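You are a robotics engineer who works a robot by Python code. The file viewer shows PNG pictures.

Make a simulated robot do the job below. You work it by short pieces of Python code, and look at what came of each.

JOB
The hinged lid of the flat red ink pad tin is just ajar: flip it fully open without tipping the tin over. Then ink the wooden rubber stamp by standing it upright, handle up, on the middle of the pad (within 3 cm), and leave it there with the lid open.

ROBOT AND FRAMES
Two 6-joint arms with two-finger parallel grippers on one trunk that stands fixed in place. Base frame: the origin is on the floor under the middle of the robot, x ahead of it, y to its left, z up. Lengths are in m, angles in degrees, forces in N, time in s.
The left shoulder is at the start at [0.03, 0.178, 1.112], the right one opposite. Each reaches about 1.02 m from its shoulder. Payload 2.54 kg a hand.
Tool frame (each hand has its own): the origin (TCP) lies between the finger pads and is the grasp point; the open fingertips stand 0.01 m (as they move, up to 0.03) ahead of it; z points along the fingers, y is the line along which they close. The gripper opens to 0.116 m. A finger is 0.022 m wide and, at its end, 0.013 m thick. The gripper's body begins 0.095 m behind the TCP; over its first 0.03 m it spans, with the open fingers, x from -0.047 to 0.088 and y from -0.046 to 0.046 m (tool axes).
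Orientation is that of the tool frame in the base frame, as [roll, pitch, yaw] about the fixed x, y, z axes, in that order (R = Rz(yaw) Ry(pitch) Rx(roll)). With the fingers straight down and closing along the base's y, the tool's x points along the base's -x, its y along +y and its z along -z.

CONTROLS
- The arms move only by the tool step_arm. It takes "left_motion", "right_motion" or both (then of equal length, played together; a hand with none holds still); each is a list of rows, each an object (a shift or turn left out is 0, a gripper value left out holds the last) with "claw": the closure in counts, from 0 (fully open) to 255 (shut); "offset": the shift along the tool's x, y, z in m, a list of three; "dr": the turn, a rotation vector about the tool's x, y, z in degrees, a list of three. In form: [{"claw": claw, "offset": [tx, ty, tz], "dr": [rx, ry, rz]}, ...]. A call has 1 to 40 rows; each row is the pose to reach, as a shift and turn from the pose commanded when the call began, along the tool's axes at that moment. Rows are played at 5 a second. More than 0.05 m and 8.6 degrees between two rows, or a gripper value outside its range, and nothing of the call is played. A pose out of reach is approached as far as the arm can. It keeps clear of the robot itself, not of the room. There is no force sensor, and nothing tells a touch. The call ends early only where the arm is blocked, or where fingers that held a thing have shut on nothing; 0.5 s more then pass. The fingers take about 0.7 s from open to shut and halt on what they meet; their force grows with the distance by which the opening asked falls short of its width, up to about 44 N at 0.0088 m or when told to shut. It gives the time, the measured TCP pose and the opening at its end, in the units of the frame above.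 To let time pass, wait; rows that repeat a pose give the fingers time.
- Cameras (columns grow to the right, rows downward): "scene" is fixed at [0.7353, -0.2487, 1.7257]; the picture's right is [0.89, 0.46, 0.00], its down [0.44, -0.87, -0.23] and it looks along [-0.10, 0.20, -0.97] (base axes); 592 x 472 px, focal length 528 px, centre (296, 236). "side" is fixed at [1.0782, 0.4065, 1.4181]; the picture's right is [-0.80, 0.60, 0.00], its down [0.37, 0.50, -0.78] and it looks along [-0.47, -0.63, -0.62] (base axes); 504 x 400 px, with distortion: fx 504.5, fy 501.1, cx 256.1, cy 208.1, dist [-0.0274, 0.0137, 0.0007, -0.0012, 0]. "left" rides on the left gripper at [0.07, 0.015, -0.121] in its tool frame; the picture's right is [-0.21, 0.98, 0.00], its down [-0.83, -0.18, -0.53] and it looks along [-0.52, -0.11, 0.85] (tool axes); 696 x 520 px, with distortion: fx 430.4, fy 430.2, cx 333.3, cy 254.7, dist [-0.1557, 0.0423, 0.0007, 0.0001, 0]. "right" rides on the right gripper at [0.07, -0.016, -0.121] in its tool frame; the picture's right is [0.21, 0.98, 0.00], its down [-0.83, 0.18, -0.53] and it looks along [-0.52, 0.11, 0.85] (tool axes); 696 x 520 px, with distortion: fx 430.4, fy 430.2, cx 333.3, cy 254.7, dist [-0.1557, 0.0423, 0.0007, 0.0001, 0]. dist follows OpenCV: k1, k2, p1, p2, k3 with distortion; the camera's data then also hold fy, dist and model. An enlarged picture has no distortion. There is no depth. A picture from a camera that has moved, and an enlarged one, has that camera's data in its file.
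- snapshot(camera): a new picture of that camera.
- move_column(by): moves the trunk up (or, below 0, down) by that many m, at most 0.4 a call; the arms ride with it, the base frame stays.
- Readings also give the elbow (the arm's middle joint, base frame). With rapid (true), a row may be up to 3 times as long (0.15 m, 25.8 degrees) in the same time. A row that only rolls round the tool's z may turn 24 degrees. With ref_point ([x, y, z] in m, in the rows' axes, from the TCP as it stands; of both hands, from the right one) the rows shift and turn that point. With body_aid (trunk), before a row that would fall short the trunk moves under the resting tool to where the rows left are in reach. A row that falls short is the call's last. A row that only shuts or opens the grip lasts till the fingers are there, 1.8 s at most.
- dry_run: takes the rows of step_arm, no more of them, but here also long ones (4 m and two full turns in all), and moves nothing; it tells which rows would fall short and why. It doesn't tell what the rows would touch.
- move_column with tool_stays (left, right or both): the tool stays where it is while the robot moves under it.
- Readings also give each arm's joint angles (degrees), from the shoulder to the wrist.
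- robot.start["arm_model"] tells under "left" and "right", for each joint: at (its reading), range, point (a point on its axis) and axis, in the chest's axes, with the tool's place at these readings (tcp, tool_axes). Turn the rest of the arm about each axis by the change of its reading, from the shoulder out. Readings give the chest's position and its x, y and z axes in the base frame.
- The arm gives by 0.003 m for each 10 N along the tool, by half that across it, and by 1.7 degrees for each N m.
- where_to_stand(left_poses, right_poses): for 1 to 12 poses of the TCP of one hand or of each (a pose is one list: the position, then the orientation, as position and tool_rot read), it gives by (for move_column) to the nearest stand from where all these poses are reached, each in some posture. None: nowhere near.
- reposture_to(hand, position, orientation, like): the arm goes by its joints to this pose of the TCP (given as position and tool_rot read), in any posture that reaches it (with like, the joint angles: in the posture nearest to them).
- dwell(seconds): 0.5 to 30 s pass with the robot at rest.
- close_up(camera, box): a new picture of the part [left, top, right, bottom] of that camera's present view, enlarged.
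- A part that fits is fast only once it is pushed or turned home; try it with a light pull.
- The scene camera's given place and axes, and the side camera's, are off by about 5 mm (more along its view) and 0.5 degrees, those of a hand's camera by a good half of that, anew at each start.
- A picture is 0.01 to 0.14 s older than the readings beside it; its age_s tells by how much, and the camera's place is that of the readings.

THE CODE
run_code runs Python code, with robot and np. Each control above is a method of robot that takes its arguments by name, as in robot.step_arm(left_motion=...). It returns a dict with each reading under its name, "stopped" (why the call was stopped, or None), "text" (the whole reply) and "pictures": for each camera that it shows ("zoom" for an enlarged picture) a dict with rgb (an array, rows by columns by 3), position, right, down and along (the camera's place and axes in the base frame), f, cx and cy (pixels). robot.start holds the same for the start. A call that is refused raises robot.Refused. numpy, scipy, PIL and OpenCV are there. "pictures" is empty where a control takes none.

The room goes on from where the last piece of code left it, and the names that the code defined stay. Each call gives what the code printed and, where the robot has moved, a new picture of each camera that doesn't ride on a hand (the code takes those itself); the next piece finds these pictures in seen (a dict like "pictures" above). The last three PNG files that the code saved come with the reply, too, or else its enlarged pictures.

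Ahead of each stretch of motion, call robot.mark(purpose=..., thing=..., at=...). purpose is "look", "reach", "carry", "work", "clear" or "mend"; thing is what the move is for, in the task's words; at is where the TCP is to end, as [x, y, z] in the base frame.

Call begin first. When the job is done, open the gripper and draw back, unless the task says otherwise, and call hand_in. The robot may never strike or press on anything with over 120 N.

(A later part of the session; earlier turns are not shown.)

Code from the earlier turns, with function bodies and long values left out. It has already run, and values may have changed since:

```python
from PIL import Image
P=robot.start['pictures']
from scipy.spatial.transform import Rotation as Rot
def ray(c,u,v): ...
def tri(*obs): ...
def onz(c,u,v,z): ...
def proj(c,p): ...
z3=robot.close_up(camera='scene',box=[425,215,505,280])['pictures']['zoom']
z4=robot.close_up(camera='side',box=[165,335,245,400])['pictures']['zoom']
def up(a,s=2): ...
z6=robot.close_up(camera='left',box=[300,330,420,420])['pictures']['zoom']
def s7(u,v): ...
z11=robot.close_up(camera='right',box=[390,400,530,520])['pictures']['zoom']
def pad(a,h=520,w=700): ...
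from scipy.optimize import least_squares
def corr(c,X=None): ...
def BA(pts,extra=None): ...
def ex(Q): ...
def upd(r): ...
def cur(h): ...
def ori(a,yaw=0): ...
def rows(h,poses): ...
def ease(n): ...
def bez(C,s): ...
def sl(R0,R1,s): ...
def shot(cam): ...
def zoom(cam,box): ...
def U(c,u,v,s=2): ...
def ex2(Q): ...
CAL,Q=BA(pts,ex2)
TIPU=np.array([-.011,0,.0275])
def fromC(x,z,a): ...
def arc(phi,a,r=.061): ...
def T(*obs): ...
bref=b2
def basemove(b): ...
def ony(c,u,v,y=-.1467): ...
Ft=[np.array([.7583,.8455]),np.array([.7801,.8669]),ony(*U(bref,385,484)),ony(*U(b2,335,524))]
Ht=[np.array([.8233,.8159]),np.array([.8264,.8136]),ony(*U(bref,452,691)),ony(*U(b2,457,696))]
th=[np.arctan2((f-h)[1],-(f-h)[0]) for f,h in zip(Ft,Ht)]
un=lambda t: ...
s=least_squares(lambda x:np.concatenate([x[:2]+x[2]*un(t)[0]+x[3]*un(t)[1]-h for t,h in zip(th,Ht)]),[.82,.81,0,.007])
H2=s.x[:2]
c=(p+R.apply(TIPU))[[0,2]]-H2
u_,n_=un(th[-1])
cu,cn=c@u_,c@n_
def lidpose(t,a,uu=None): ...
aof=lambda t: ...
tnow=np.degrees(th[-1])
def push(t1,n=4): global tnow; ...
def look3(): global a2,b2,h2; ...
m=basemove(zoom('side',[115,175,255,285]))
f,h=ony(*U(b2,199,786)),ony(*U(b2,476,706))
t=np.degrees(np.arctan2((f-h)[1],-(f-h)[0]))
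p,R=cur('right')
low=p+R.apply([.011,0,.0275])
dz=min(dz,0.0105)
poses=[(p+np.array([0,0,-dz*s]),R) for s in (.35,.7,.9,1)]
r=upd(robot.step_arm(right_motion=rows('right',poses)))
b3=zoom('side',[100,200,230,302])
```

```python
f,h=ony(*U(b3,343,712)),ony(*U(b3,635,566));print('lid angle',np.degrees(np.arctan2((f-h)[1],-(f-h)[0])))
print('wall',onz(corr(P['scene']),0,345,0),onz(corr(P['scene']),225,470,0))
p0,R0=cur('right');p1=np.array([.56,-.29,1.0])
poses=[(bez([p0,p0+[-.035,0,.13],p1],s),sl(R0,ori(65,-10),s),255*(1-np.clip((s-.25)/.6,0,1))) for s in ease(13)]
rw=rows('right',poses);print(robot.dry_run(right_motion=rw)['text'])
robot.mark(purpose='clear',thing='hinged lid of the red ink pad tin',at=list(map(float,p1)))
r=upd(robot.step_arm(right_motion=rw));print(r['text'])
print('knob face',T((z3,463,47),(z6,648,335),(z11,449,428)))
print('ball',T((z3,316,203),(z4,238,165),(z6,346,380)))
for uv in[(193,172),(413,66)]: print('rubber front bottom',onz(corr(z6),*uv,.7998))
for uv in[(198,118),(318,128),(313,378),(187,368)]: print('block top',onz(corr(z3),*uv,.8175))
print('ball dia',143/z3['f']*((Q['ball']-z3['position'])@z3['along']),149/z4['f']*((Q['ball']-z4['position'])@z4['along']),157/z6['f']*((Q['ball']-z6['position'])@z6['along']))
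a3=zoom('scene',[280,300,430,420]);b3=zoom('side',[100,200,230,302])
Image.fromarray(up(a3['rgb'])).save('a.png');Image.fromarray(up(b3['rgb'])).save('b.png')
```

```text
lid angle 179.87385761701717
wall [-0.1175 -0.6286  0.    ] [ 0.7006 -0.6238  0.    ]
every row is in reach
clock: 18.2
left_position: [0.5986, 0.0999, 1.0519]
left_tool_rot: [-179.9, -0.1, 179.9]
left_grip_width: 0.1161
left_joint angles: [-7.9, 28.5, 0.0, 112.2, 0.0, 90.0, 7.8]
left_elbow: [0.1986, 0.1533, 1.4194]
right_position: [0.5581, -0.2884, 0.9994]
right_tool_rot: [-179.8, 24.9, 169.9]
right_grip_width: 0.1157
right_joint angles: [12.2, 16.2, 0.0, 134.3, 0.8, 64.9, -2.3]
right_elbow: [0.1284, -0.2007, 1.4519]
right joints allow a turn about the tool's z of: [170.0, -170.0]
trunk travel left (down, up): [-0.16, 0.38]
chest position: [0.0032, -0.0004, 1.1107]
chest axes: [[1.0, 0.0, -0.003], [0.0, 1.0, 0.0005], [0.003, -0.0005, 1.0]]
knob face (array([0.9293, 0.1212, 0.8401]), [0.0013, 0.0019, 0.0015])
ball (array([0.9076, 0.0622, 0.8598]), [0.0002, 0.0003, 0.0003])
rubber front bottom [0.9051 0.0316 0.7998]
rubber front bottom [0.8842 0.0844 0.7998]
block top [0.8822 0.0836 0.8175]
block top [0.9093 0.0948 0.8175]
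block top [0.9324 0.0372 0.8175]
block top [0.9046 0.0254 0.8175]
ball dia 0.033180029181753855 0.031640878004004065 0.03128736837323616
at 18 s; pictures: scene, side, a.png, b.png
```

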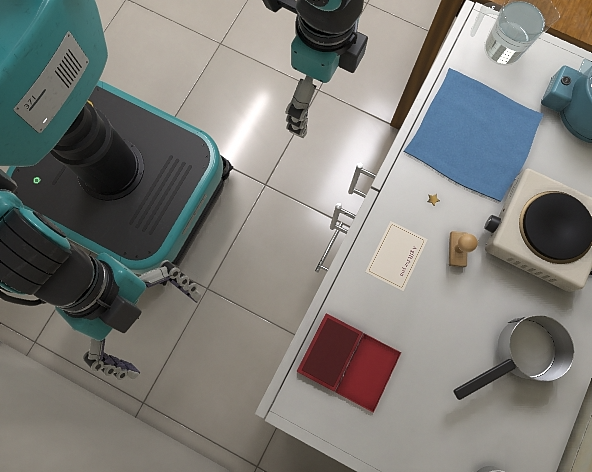

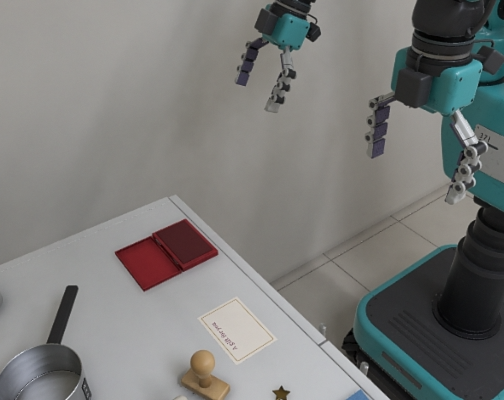

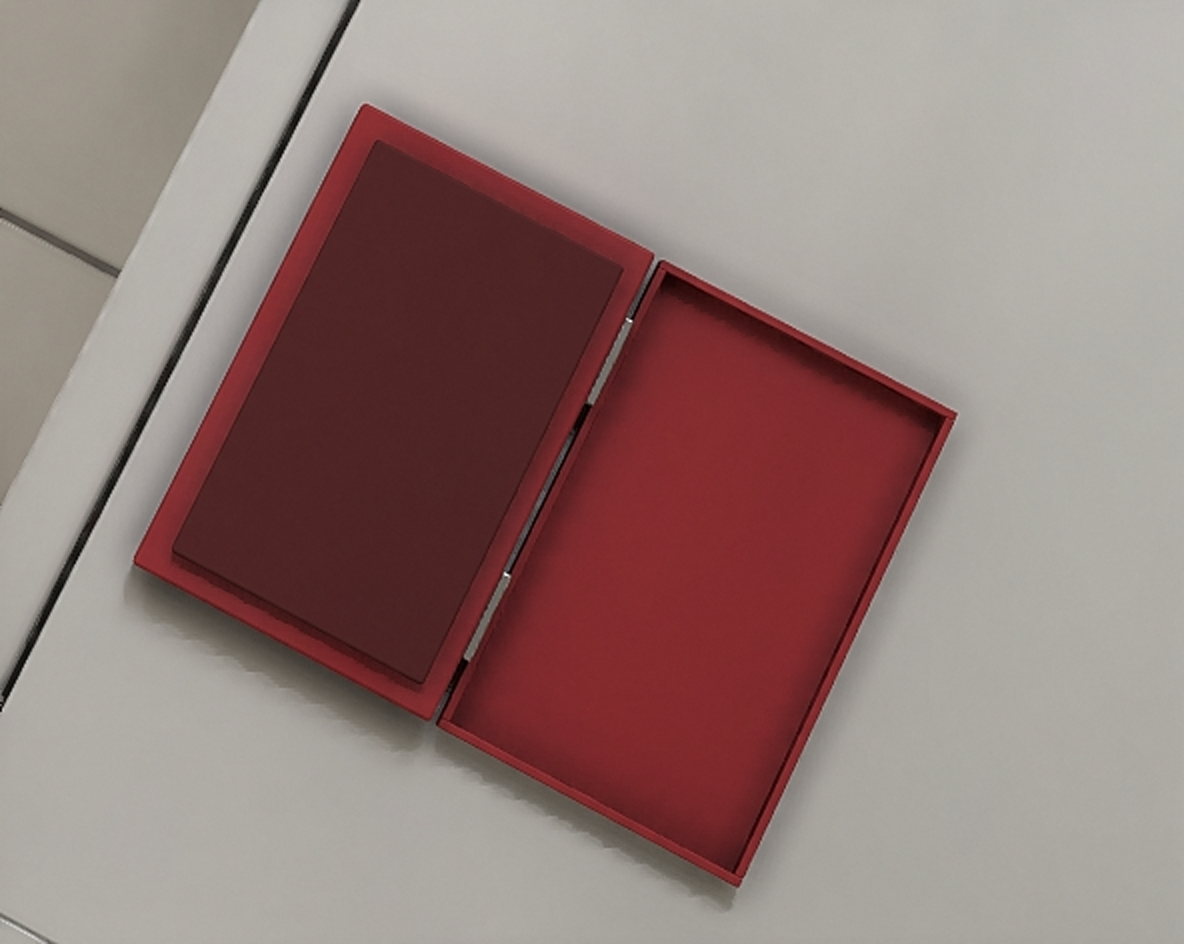

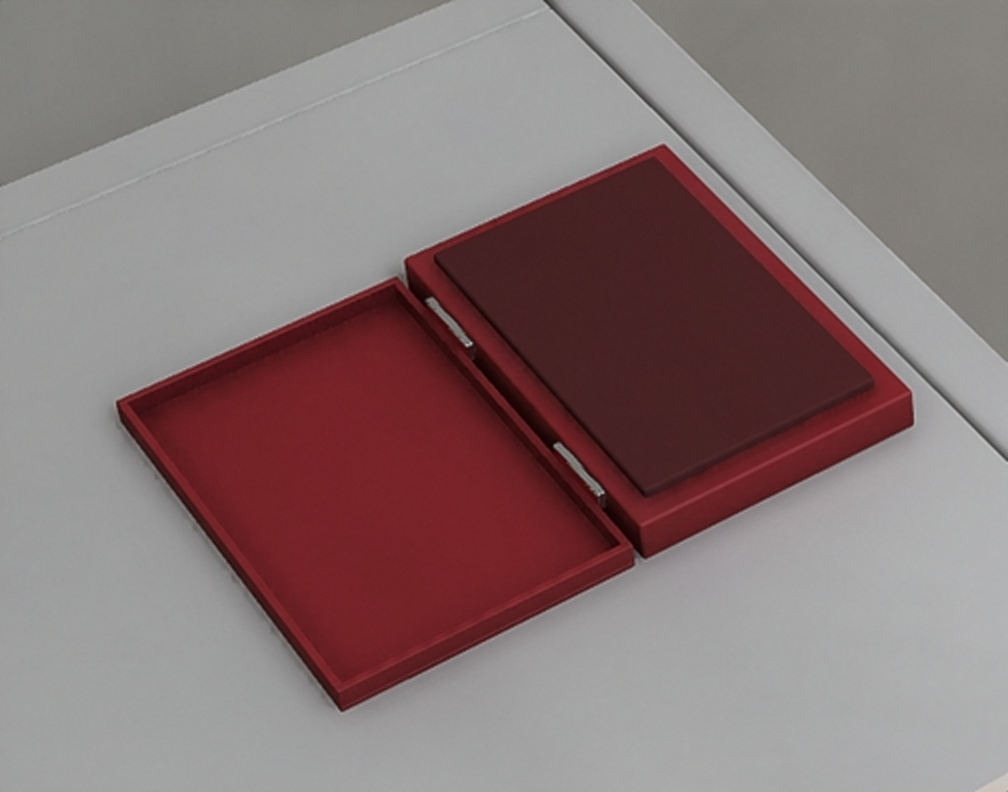

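```python
pc=[T(U(a3,377,140),U(b3,873,381))[0],T(U(a3,624,268),U(b3,646,491))[0],T(U(a3,422,681),U(b3,435,253))[0],T(U(a3,172,550),U(b3,655,156))[0]]
PAD=np.mean(pc,0);print(np.array(pc),PAD)
BALL=np.array([.9075,.0618,.8598]);Rg=ori(55,-5);zg=Rg.apply([0,0,1])
pg=BALL-0.014*zg;pre=pg-0.05*zg
print(robot.dry_run(left_motion=rows('left',[(pre,Rg),(pg,Rg),(pg+[0,0,.06],Rg),([.778,-.198,.93],ori(55,-26.6)),([.778,-.198,.883],ori(55,-26.6))]))['text'])
p0,R0=cur('left')
poses=[(bez([p0,pre-0.11*zg,pre],s),sl(R0,Rg,s*1.1),120*min(1,s*1.3)) for s in ease(13)]
robot.mark(purpose='reach',thing='wooden rubber stamp',at=list(map(float,pre)))
r=upd(robot.step_arm(left_motion=rows('left',poses)));print(r['text'],pre)
h4=shot('left');a4=zoom('scene',[400,190,525,290]);b4=zoom('side',[150,290,290,400])
Image.fromarray(up(h4['rgb'])).save('h.png');Image.fromarray(up(a4['rgb'])).save('a.png');Image.fromarray(up(b4['rgb'])).save('b.png')
print('ball expected at',proj(corr(h4),BALL)*2)
```

```text
[[ 0.7554 -0.1529  0.8118]
 [ 0.8149 -0.1529  0.8125]
 [ 0.8146 -0.2501  0.8136]
 [ 0.7551 -0.2504  0.8131]] [ 0.785  -0.2016  0.8128]
every row is in reach
clock: 21.9
left_position: [0.8705, 0.0653, 0.9147]
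left_tool_rot: [179.8, 34.9, 175.0]
left_grip_width: 0.0612
left_joint angles: [-8.2, 63.0, 0.0, 118.1, -2.4, 55.0, 4.0]
left_elbow: [0.3415, 0.1297, 1.2734]
right_position: [0.5579, -0.2885, 0.9995]
right_tool_rot: [-179.7, 24.9, 169.9]
right_grip_width: 0.1157
right_joint angles: [12.2, 16.1, 0.0, 134.2, 0.8, 64.9, -2.3]
right_elbow: [0.1254, -0.1976, 1.4525]
left joints allow a turn about the tool's z of: [170.0, -160.0]
trunk travel left (down, up): [-0.16, 0.38]
chest position: [0.0045, -0.001, 1.1109]
chest axes: [[1.0, 0.0, -0.0035], [0.0, 1.0, 0.0006], [0.0035, -0.0006, 1.0]] [0.8709 0.065  0.9122]
ball expected at [656.9206 344.3831]
at 22 s; pictures: scene, side, h.png, a.png, b.png
```

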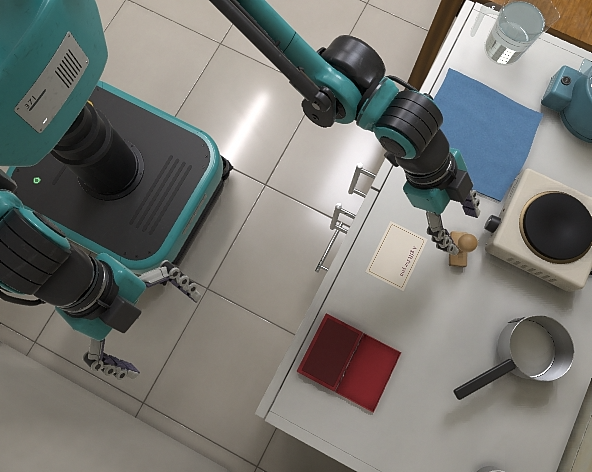

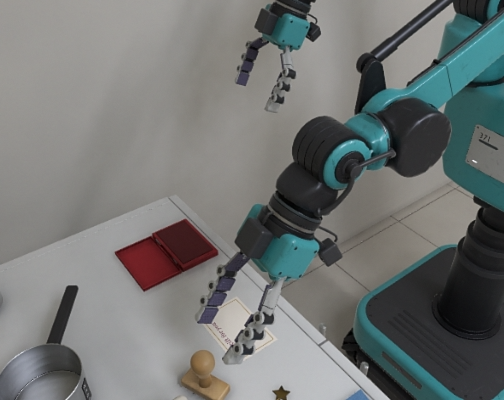

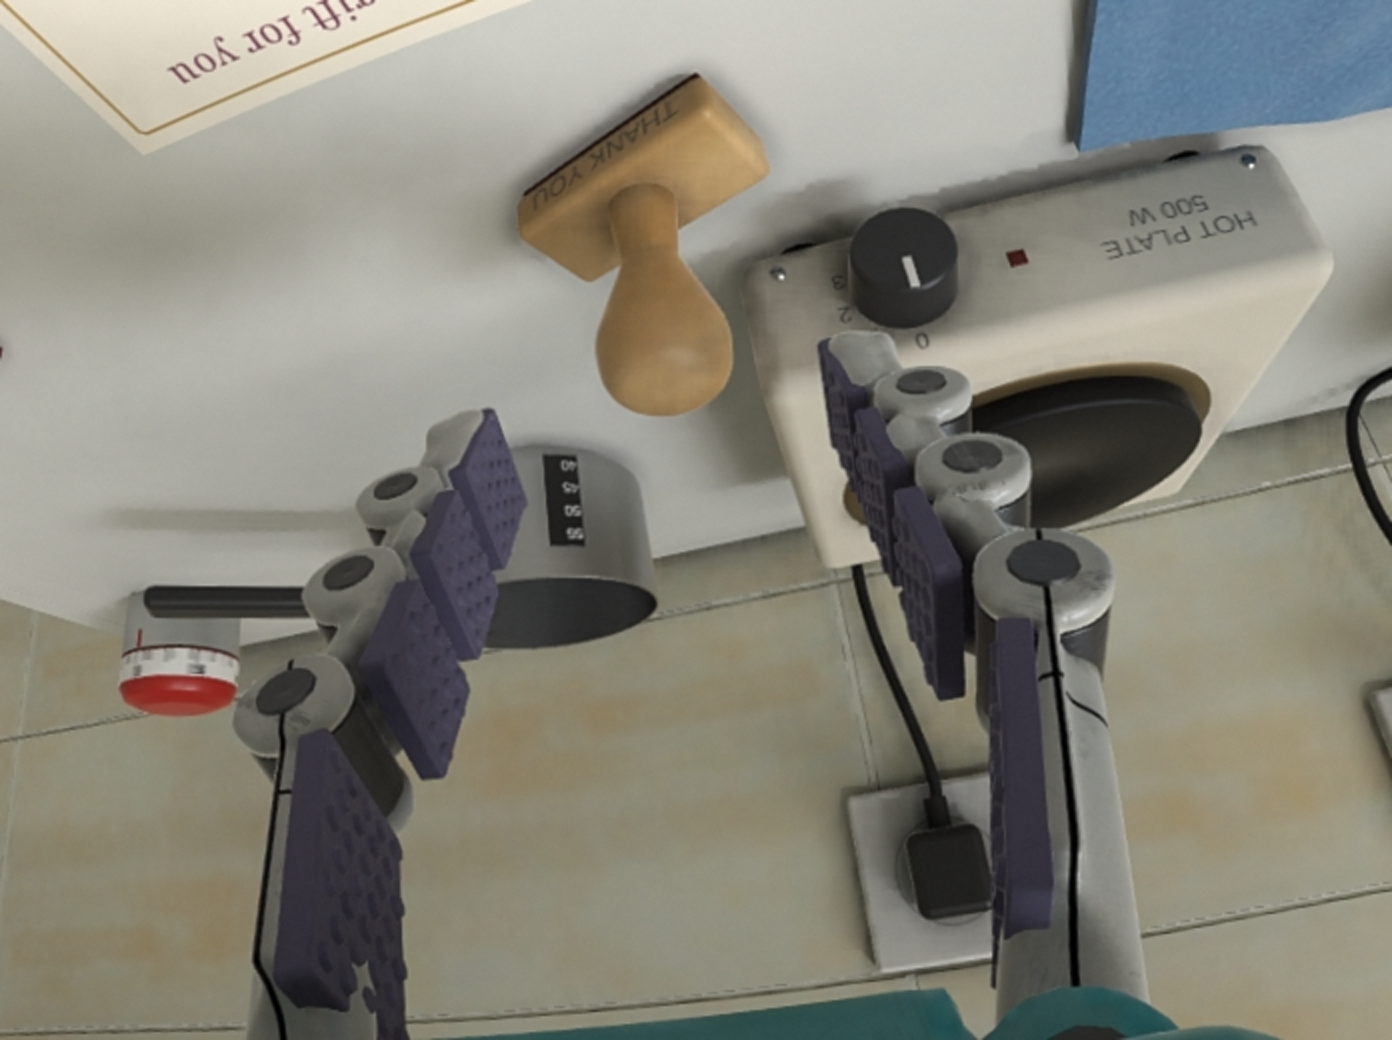

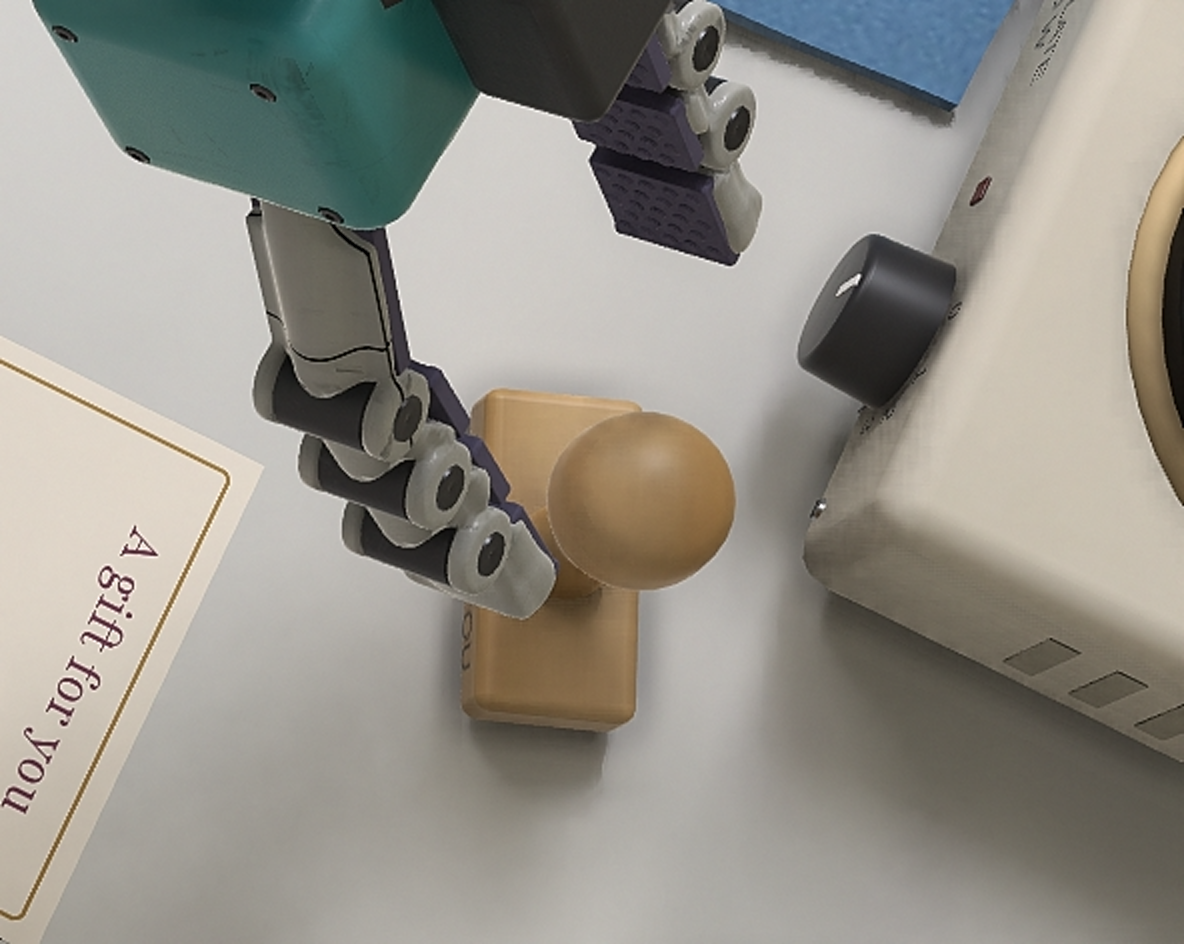

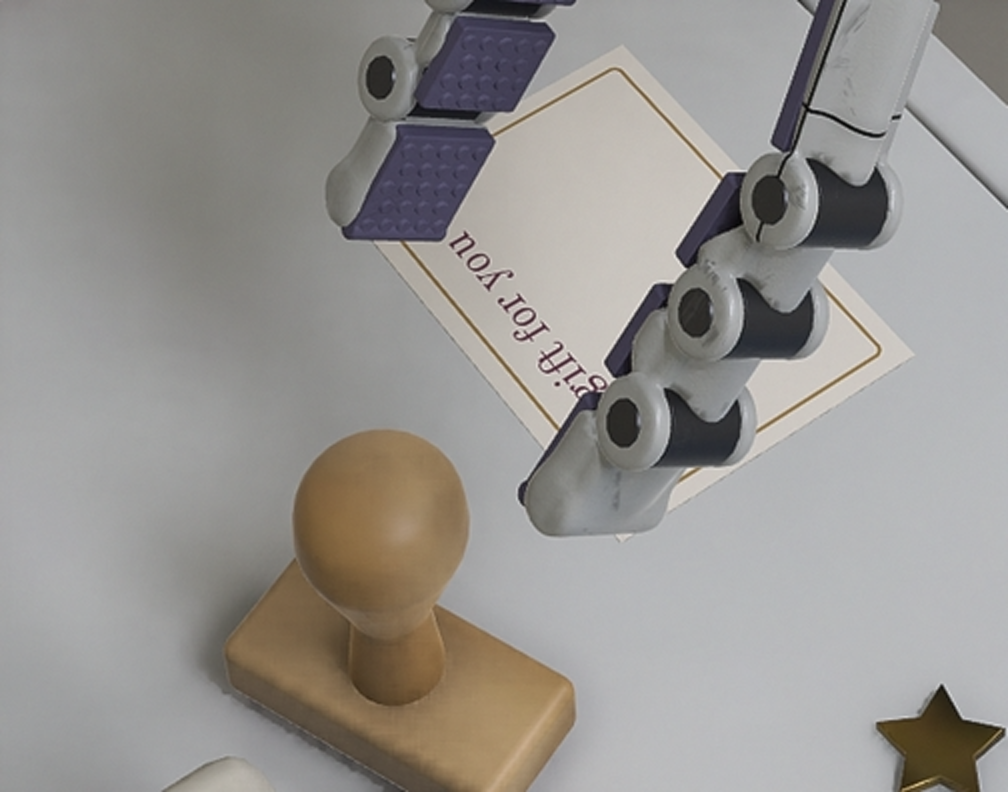

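```python
p,R=cur('left')
tf=lambda q:R.inv().apply(q-p)
kn1=T(U(a4,736,128),U(b4,622,422));kn2=T(U(a4,492,554),U(b4,380,77))
B=T(U(a4,642,500),U(b4,381,519),U(h4,665,347));B2=T(U(a4,642,500),U(b4,381,519))
print(tf(kn1[0]),tf(kn2[0]),tf(B[0]),tf(B2[0]),B)
BALL=np.array([.9075,.0630,.8598]);pg=BALL-0.0125*zg
poses=[(p+(pg-p)*s,Rg,120+15*s) for s in ease(6)]
robot.mark(purpose='reach',thing='wooden rubber stamp',at=list(map(float,pg)))
poses+=[(pg,Rg,205)]
r=upd(robot.step_arm(left_motion=rows('left',poses)));print(r['left_position'],r['left_tool_rot'],r['left_grip_width'],r['stopped'],pg)
h5=shot('left');a5=zoom('scene',[400,190,525,290]);b5=zoom('side',[140,290,280,400])
Image.fromarray(h5['rgb']).save('h.png');Image.fromarray(up(a5['rgb'])).save('a.png');Image.fromarray(up(b5['rgb'])).save('b.png')
```

```text
[-0.0115  0.0433  0.0018] [-0.0118 -0.0436  0.0014] [0.0004 0.0004 0.0659] [ 0.0006 -0.0001  0.0661] (array([0.9078, 0.0626, 0.8605]), [0.0006, 0.0003, 0.0008])
[0.8995, 0.0647, 0.8689] [179.8, 35.2, 174.9] 0.0304 None [0.9004 0.0636 0.87  ]
at 25 s; pictures: scene, side, h.png, a.png, b.png
```

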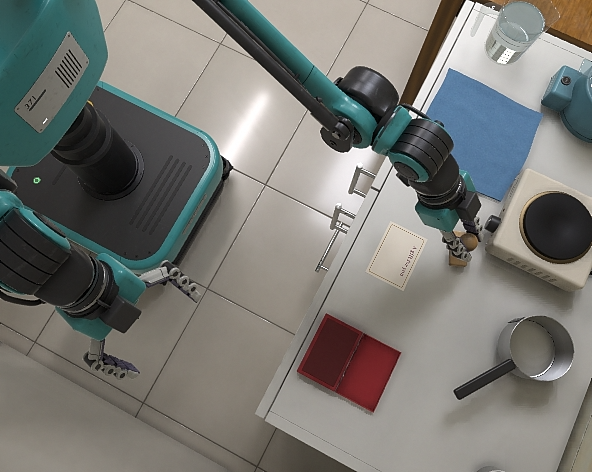

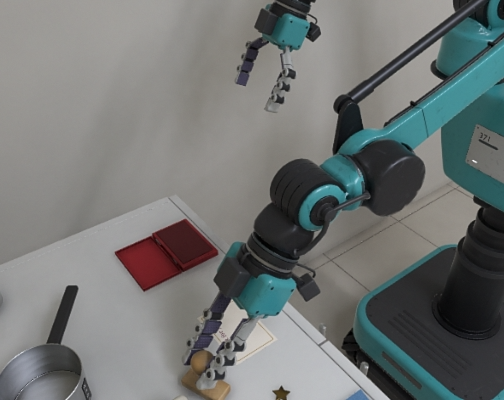

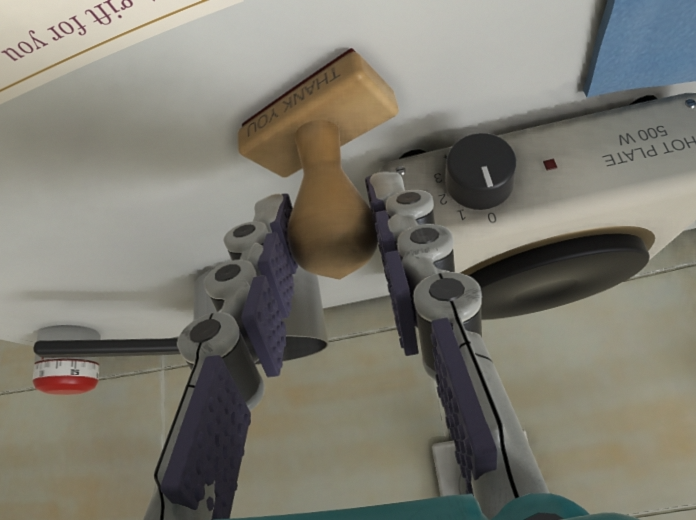

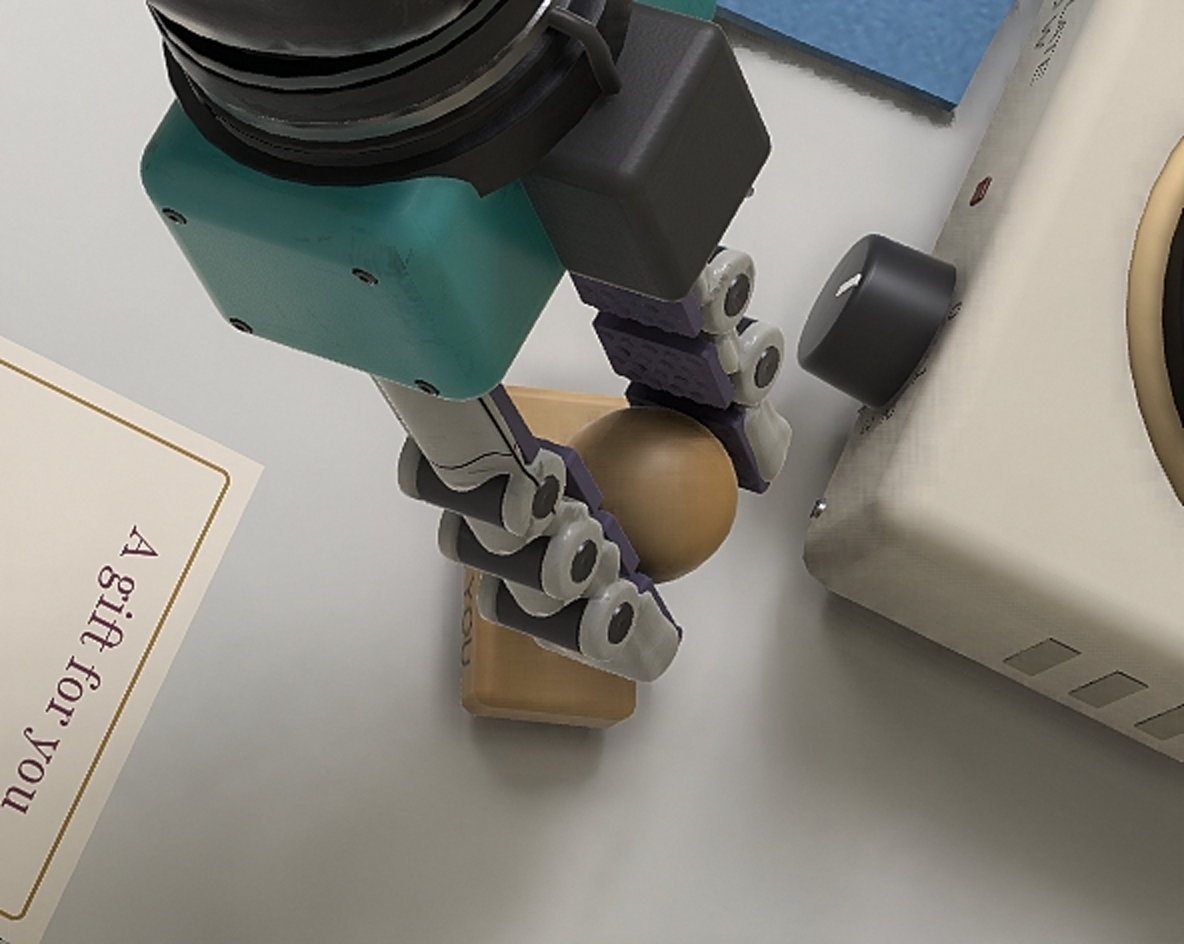

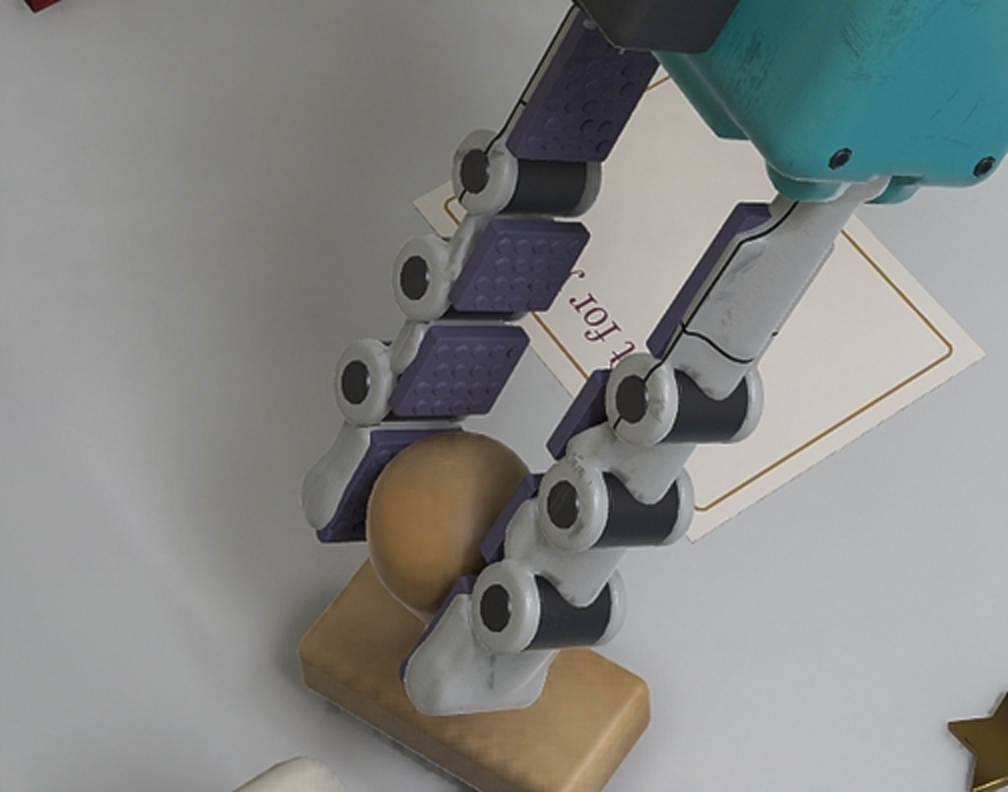

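```python
p0,R0=cur('left')
ball_t=R0.inv().apply(np.array([.9077,.0635,.860])-p0);print(ball_t)
Rp=Rot.from_euler('z',-21.6,degrees=True)*R0
pp=np.array([PAD[0],PAD[1],.860+.0127])-Rp.apply(ball_t);ph=pp+[0,0,.014];print(pp)
poses=[(bez([p0,p0+[-.005,0,.10],ph+[0,0,.085],ph],s),sl(R0,Rp,(s-.1)/.75)) for s in ease(17)]
rw=rows('left',poses);print(robot.dry_run(left_motion=rw)['text'],max(np.linalg.norm(np.diff([q[0] for q in poses],axis=0),axis=1)))
robot.mark(purpose='carry',thing='wooden rubber stamp',at=list(map(float,pp)))
r=upd(robot.step_arm(left_motion=rw));print(r['left_position'],r['left_tool_rot'],r['left_grip_width'],r['stopped'],ph)
h6=shot('left');a6=zoom('scene',[280,300,430,420]);b6=zoom('side',[110,170,250,295])
Image.fromarray(h6['rgb']).save('h.png');Image.fromarray(up(a6['rgb'])).save('a.png');Image.fromarray(up(b6['rgb'])).save('b.png')
```

```text
[-0.0016 -0.0005  0.012 ]
[ 0.7778 -0.1974  0.8816]
every row is in reach 0.039827439517290356
[0.7767, -0.1987, 0.8964] [-179.9, 35.3, 153.5] 0.0304 None [ 0.7778 -0.1974  0.8956]
at 28 s; pictures: scene, side, h.png, a.png, b.png
```

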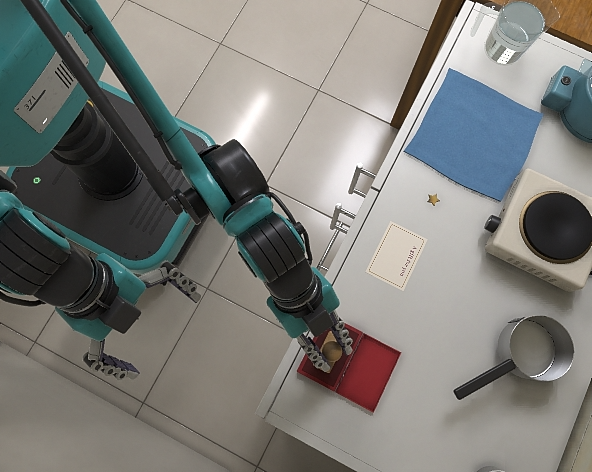

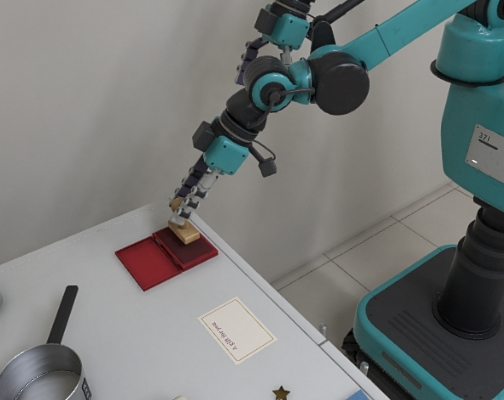

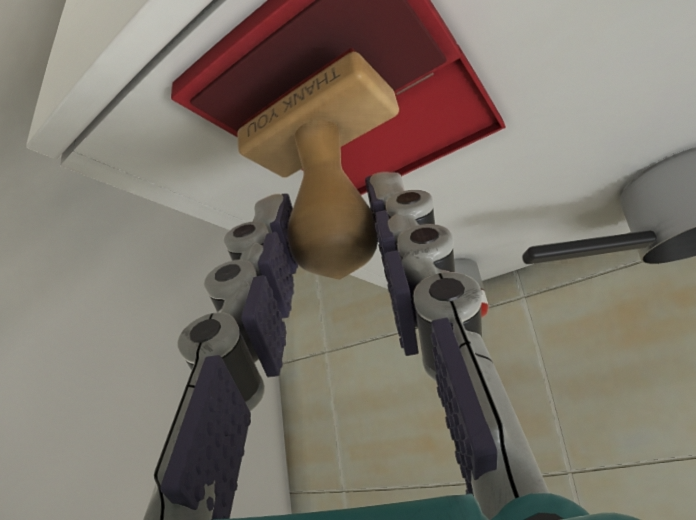

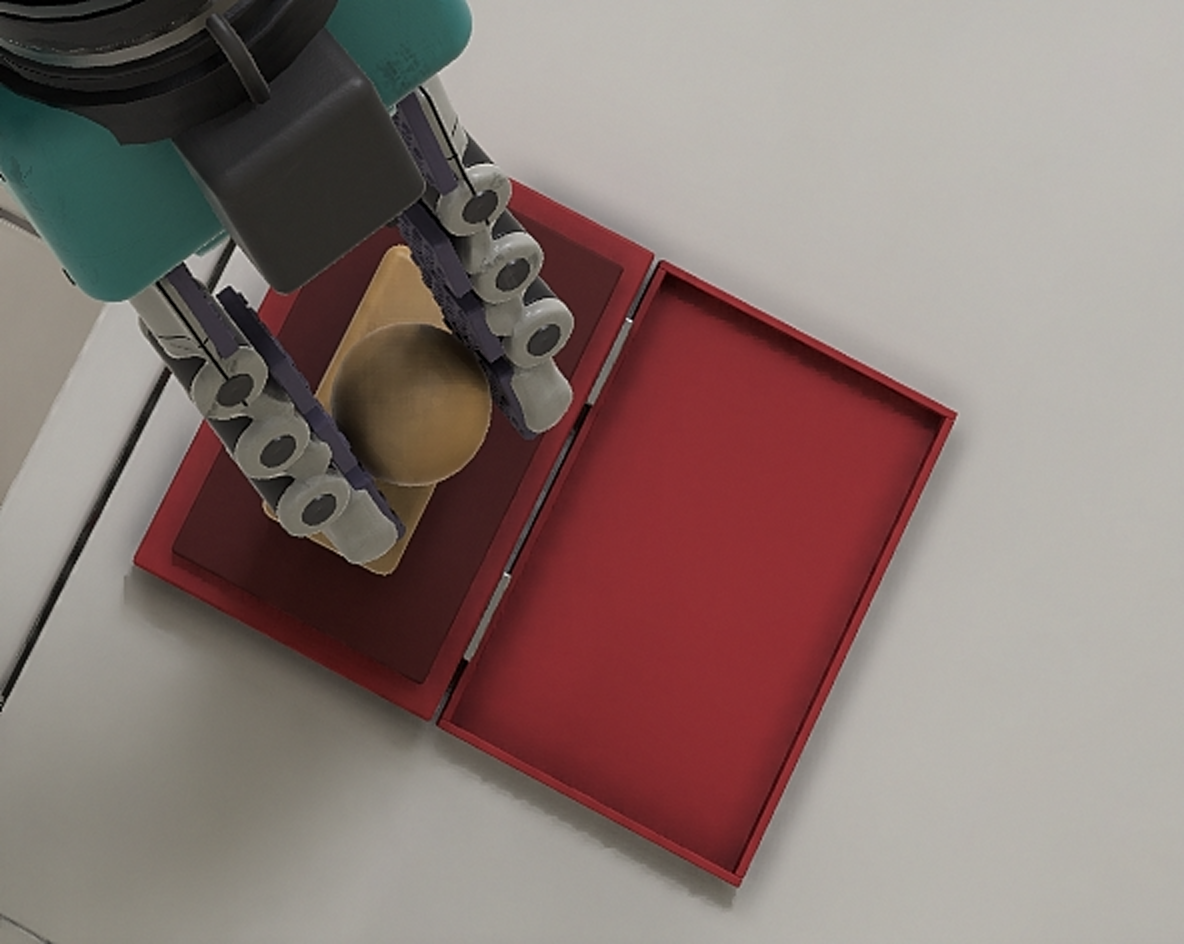

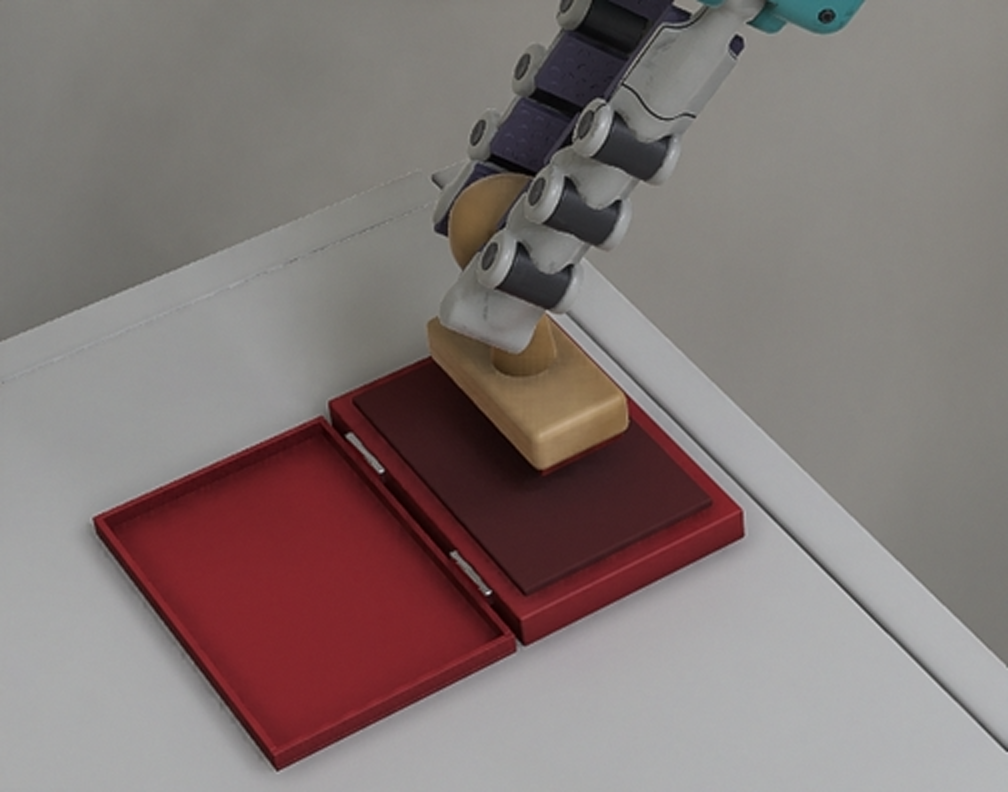

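```python
p,R=cur('left');pt=pp+[0,0,-.001]
poses=[(p+(pt-p)*s,R) for s in (.25,.6,.85,1)]
robot.mark(purpose='carry',thing='wooden rubber stamp',at=list(map(float,pt)))
r=upd(robot.step_arm(left_motion=rows('left',poses)));print(r['left_position'],r['left_tool_rot'],r['left_grip_width'],r['stopped'],pt)
h7=shot('left');b7=zoom('side',[140,195,240,280]);c7=shot('right')
u,v=proj(corr(c7),PAD+[0,0,.02]);print(u,v)
d7=zoom('right',[u-110,u*0+v-85,u+110,v+85])
Image.fromarray(h7['rgb']).save('h.png');Image.fromarray(d7['rgb']).save('a.png');Image.fromarray(up(b7['rgb'])).save('b.png')
```

```text
[0.7783, -0.1977, 0.883] [179.6, 35.4, 153.3] 0.0304 None [ 0.7778 -0.1974  0.8806]
436.6710650557304 247.14949165547728
at 30 s; pictures: scene, side, h.png, a.png, b.png
```

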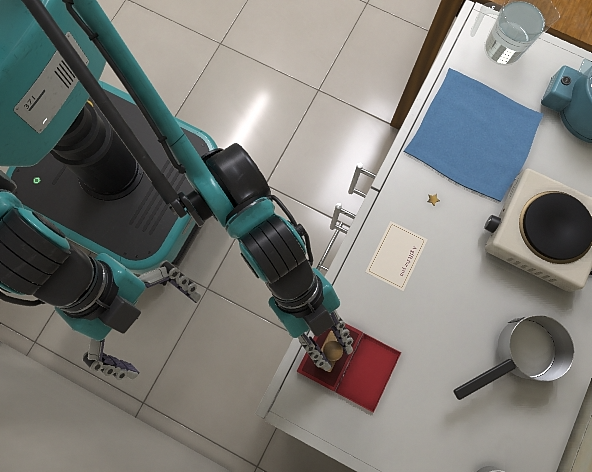

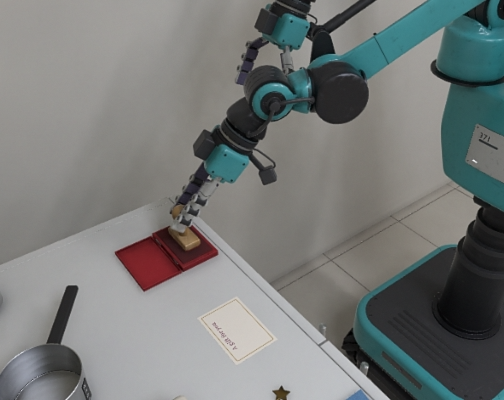

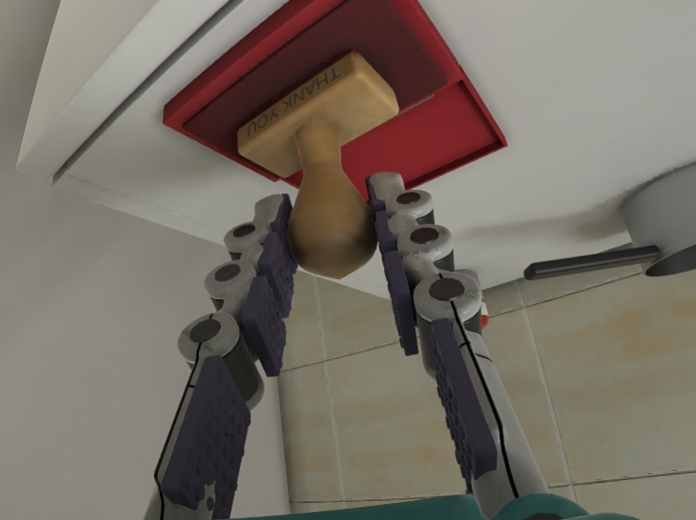

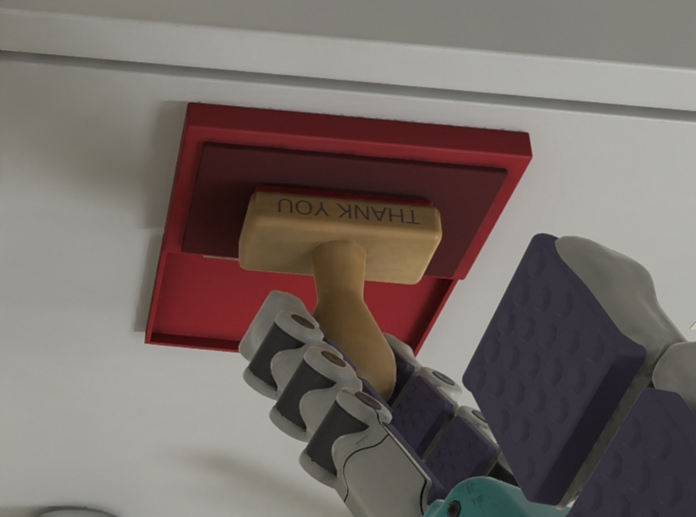

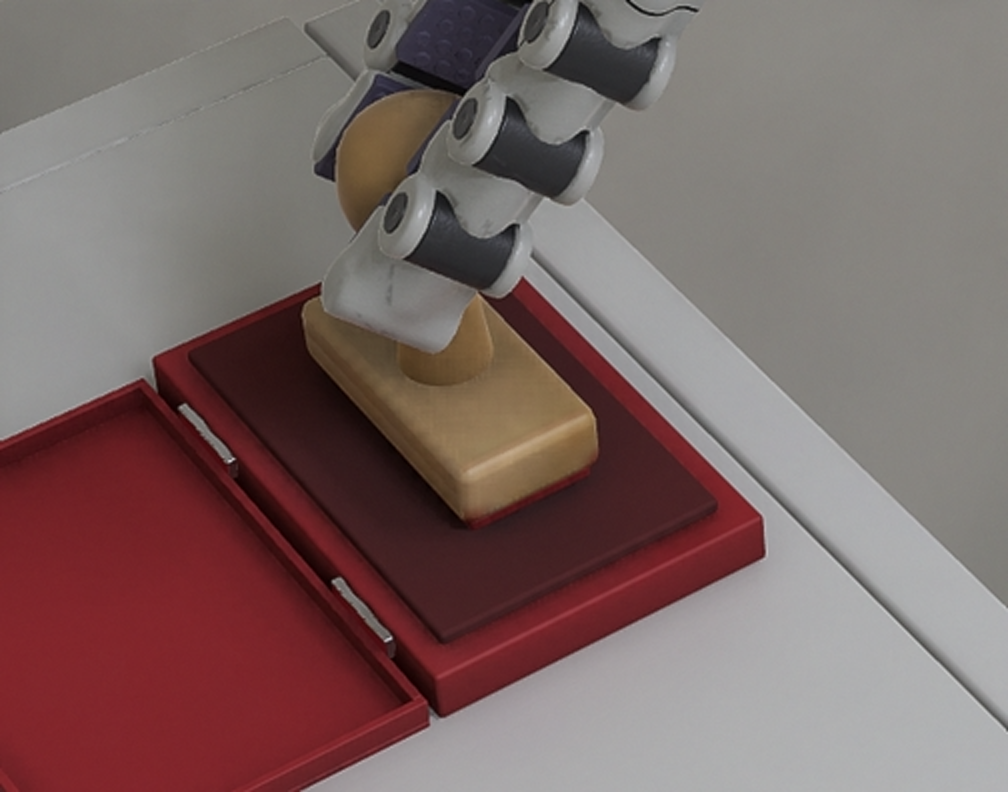

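```python
print('rubber corner',T((d7,431,199),U(b7,591,474)))
print('pad corner',T((d7,508,171),U(b7,717,502)))
```

```text
rubber corner (array([ 0.7713, -0.1729,  0.8138]), [0.0005, 0.0005])
pad corner (array([ 0.7556, -0.153 ,  0.8123]), [0.0002, 0.0002])
at 30 s; pictures: none, as the robot has not moved
```

```python
p,R=cur('left');pt=p+[0,0,-.0022]
robot.mark(purpose='carry',thing='wooden rubber stamp',at=list(map(float,pt)))
r=upd(robot.step_arm(left_motion=rows('left',[(pt,R)])));print(r['left_position'],r['left_grip_width'],r['stopped'])
p0,R0=cur('left');zt=R0.apply([0,0,1]);p1=np.array([.64,-.01,1.03])
poses=[(p0,R0,110)]+[(bez([p0,p0-0.13*zt,p1],s),sl(R0,ori(62,-15),(s-.2)/.8),110*(1-np.clip((s-.1)/.6,0,1))) for s in ease(11)]
rw=rows('left',poses);print(robot.dry_run(left_motion=rw)['text'])
robot.mark(purpose='clear',thing='wooden rubber stamp',at=list(map(float,p1)))
r=upd(robot.step_arm(left_motion=rw));print(r['text'])
a8=zoom('scene',[280,300,430,420]);b8=zoom('side',[110,180,250,295])
Image.fromarray(up(a8['rgb'])).save('a.png');Image.fromarray(up(b8['rgb'])).save('b.png')
```

```text
[0.7782, -0.1979, 0.8828] 0.0304 None
every row is in reach
clock: 33.6
left_position: [0.642, -0.0065, 1.0268]
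left_tool_rot: [-179.9, 27.7, 164.8]
left_grip_width: 0.1156
left_joint angles: [-17.1, 25.6, 0.0, 124.5, -0.8, 62.1, 2.1]
left_elbow: [0.1772, 0.1312, 1.4321]
right_position: [0.5578, -0.2896, 0.999]
right_tool_rot: [-179.7, 24.9, 169.9]
right_grip_width: 0.1157
right_joint angles: [12.2, 16.2, 0.0, 134.2, 0.7, 65.0, -2.3]
right_elbow: [0.1242, -0.1999, 1.4493]
left joints allow a turn about the tool's z of: [170.0, -170.0]
trunk travel left (down, up): [-0.16, 0.38]
chest position: [0.0021, -0.0012, 1.111]
chest axes: [[1.0, 0.0, -0.0028], [0.0, 1.0, 0.0007], [0.0028, -0.0007, 1.0]]
at 34 s; pictures: scene, side, a.png, b.png
```

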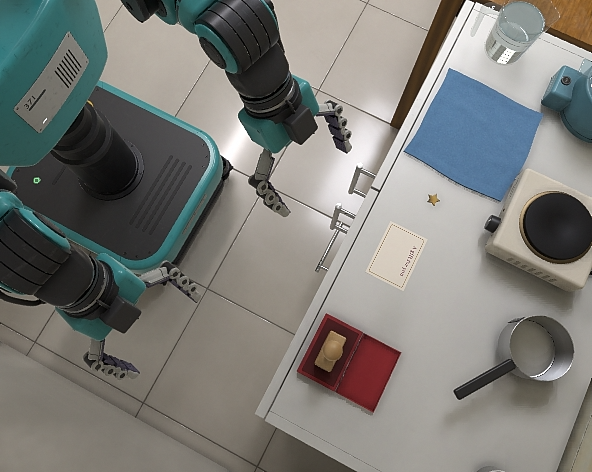

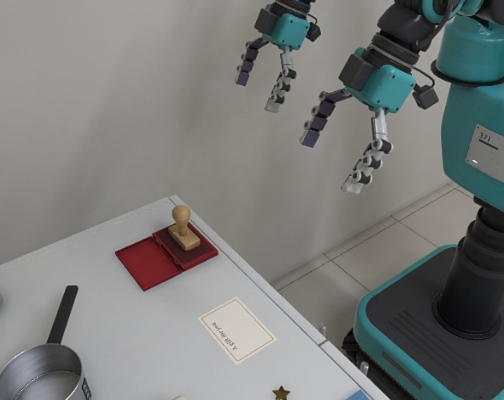

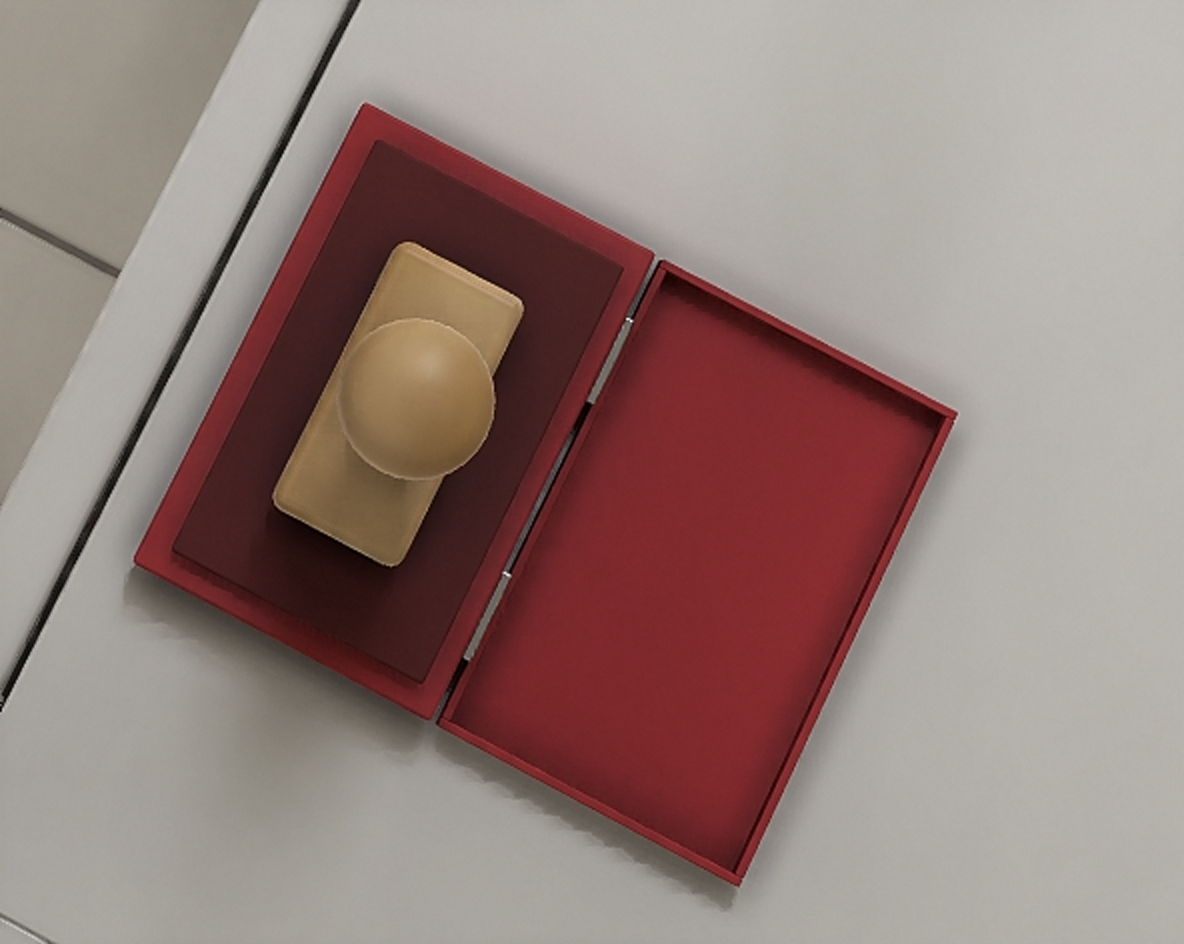

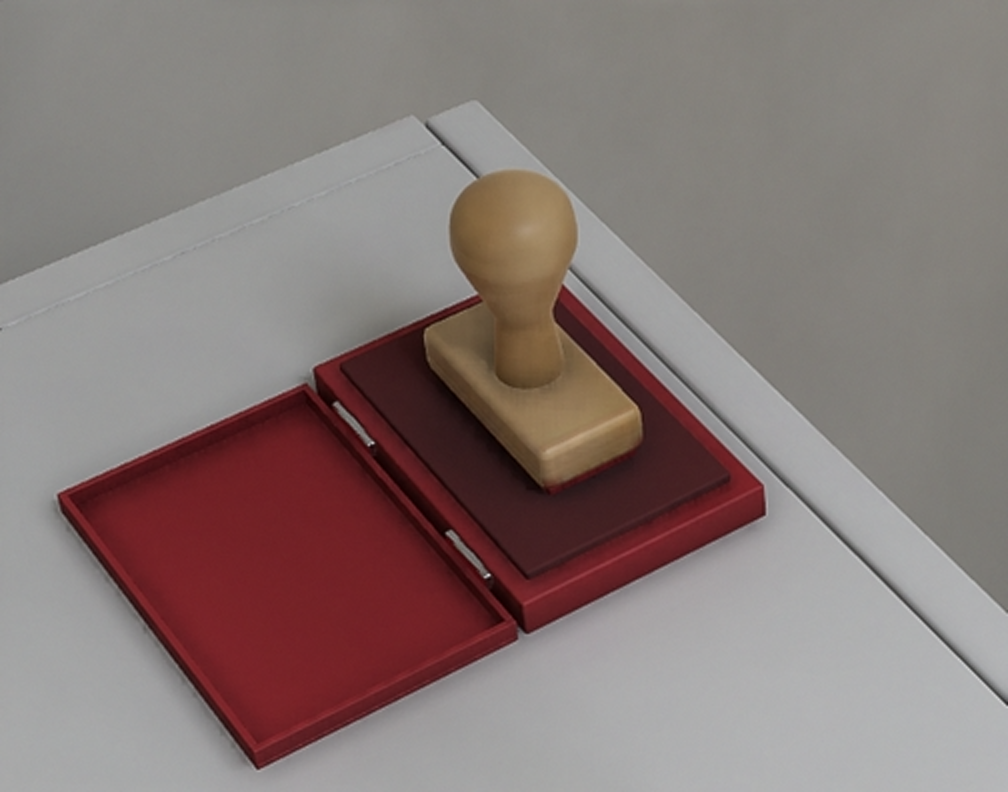

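```python
B=T(U(a8,417,399),U(b8,513,232));print(B,PAD,np.linalg.norm((B[0]-PAD)[:2]))
```

```text
(array([ 0.784 , -0.2014,  0.8745]), [0.0, 0.0]) [ 0.785  -0.2016  0.8128] 0.001052222651079557
at 34 s; pictures: none, as the robot has not moved
```

Request:
hand_in()

```text
Handed in.
```

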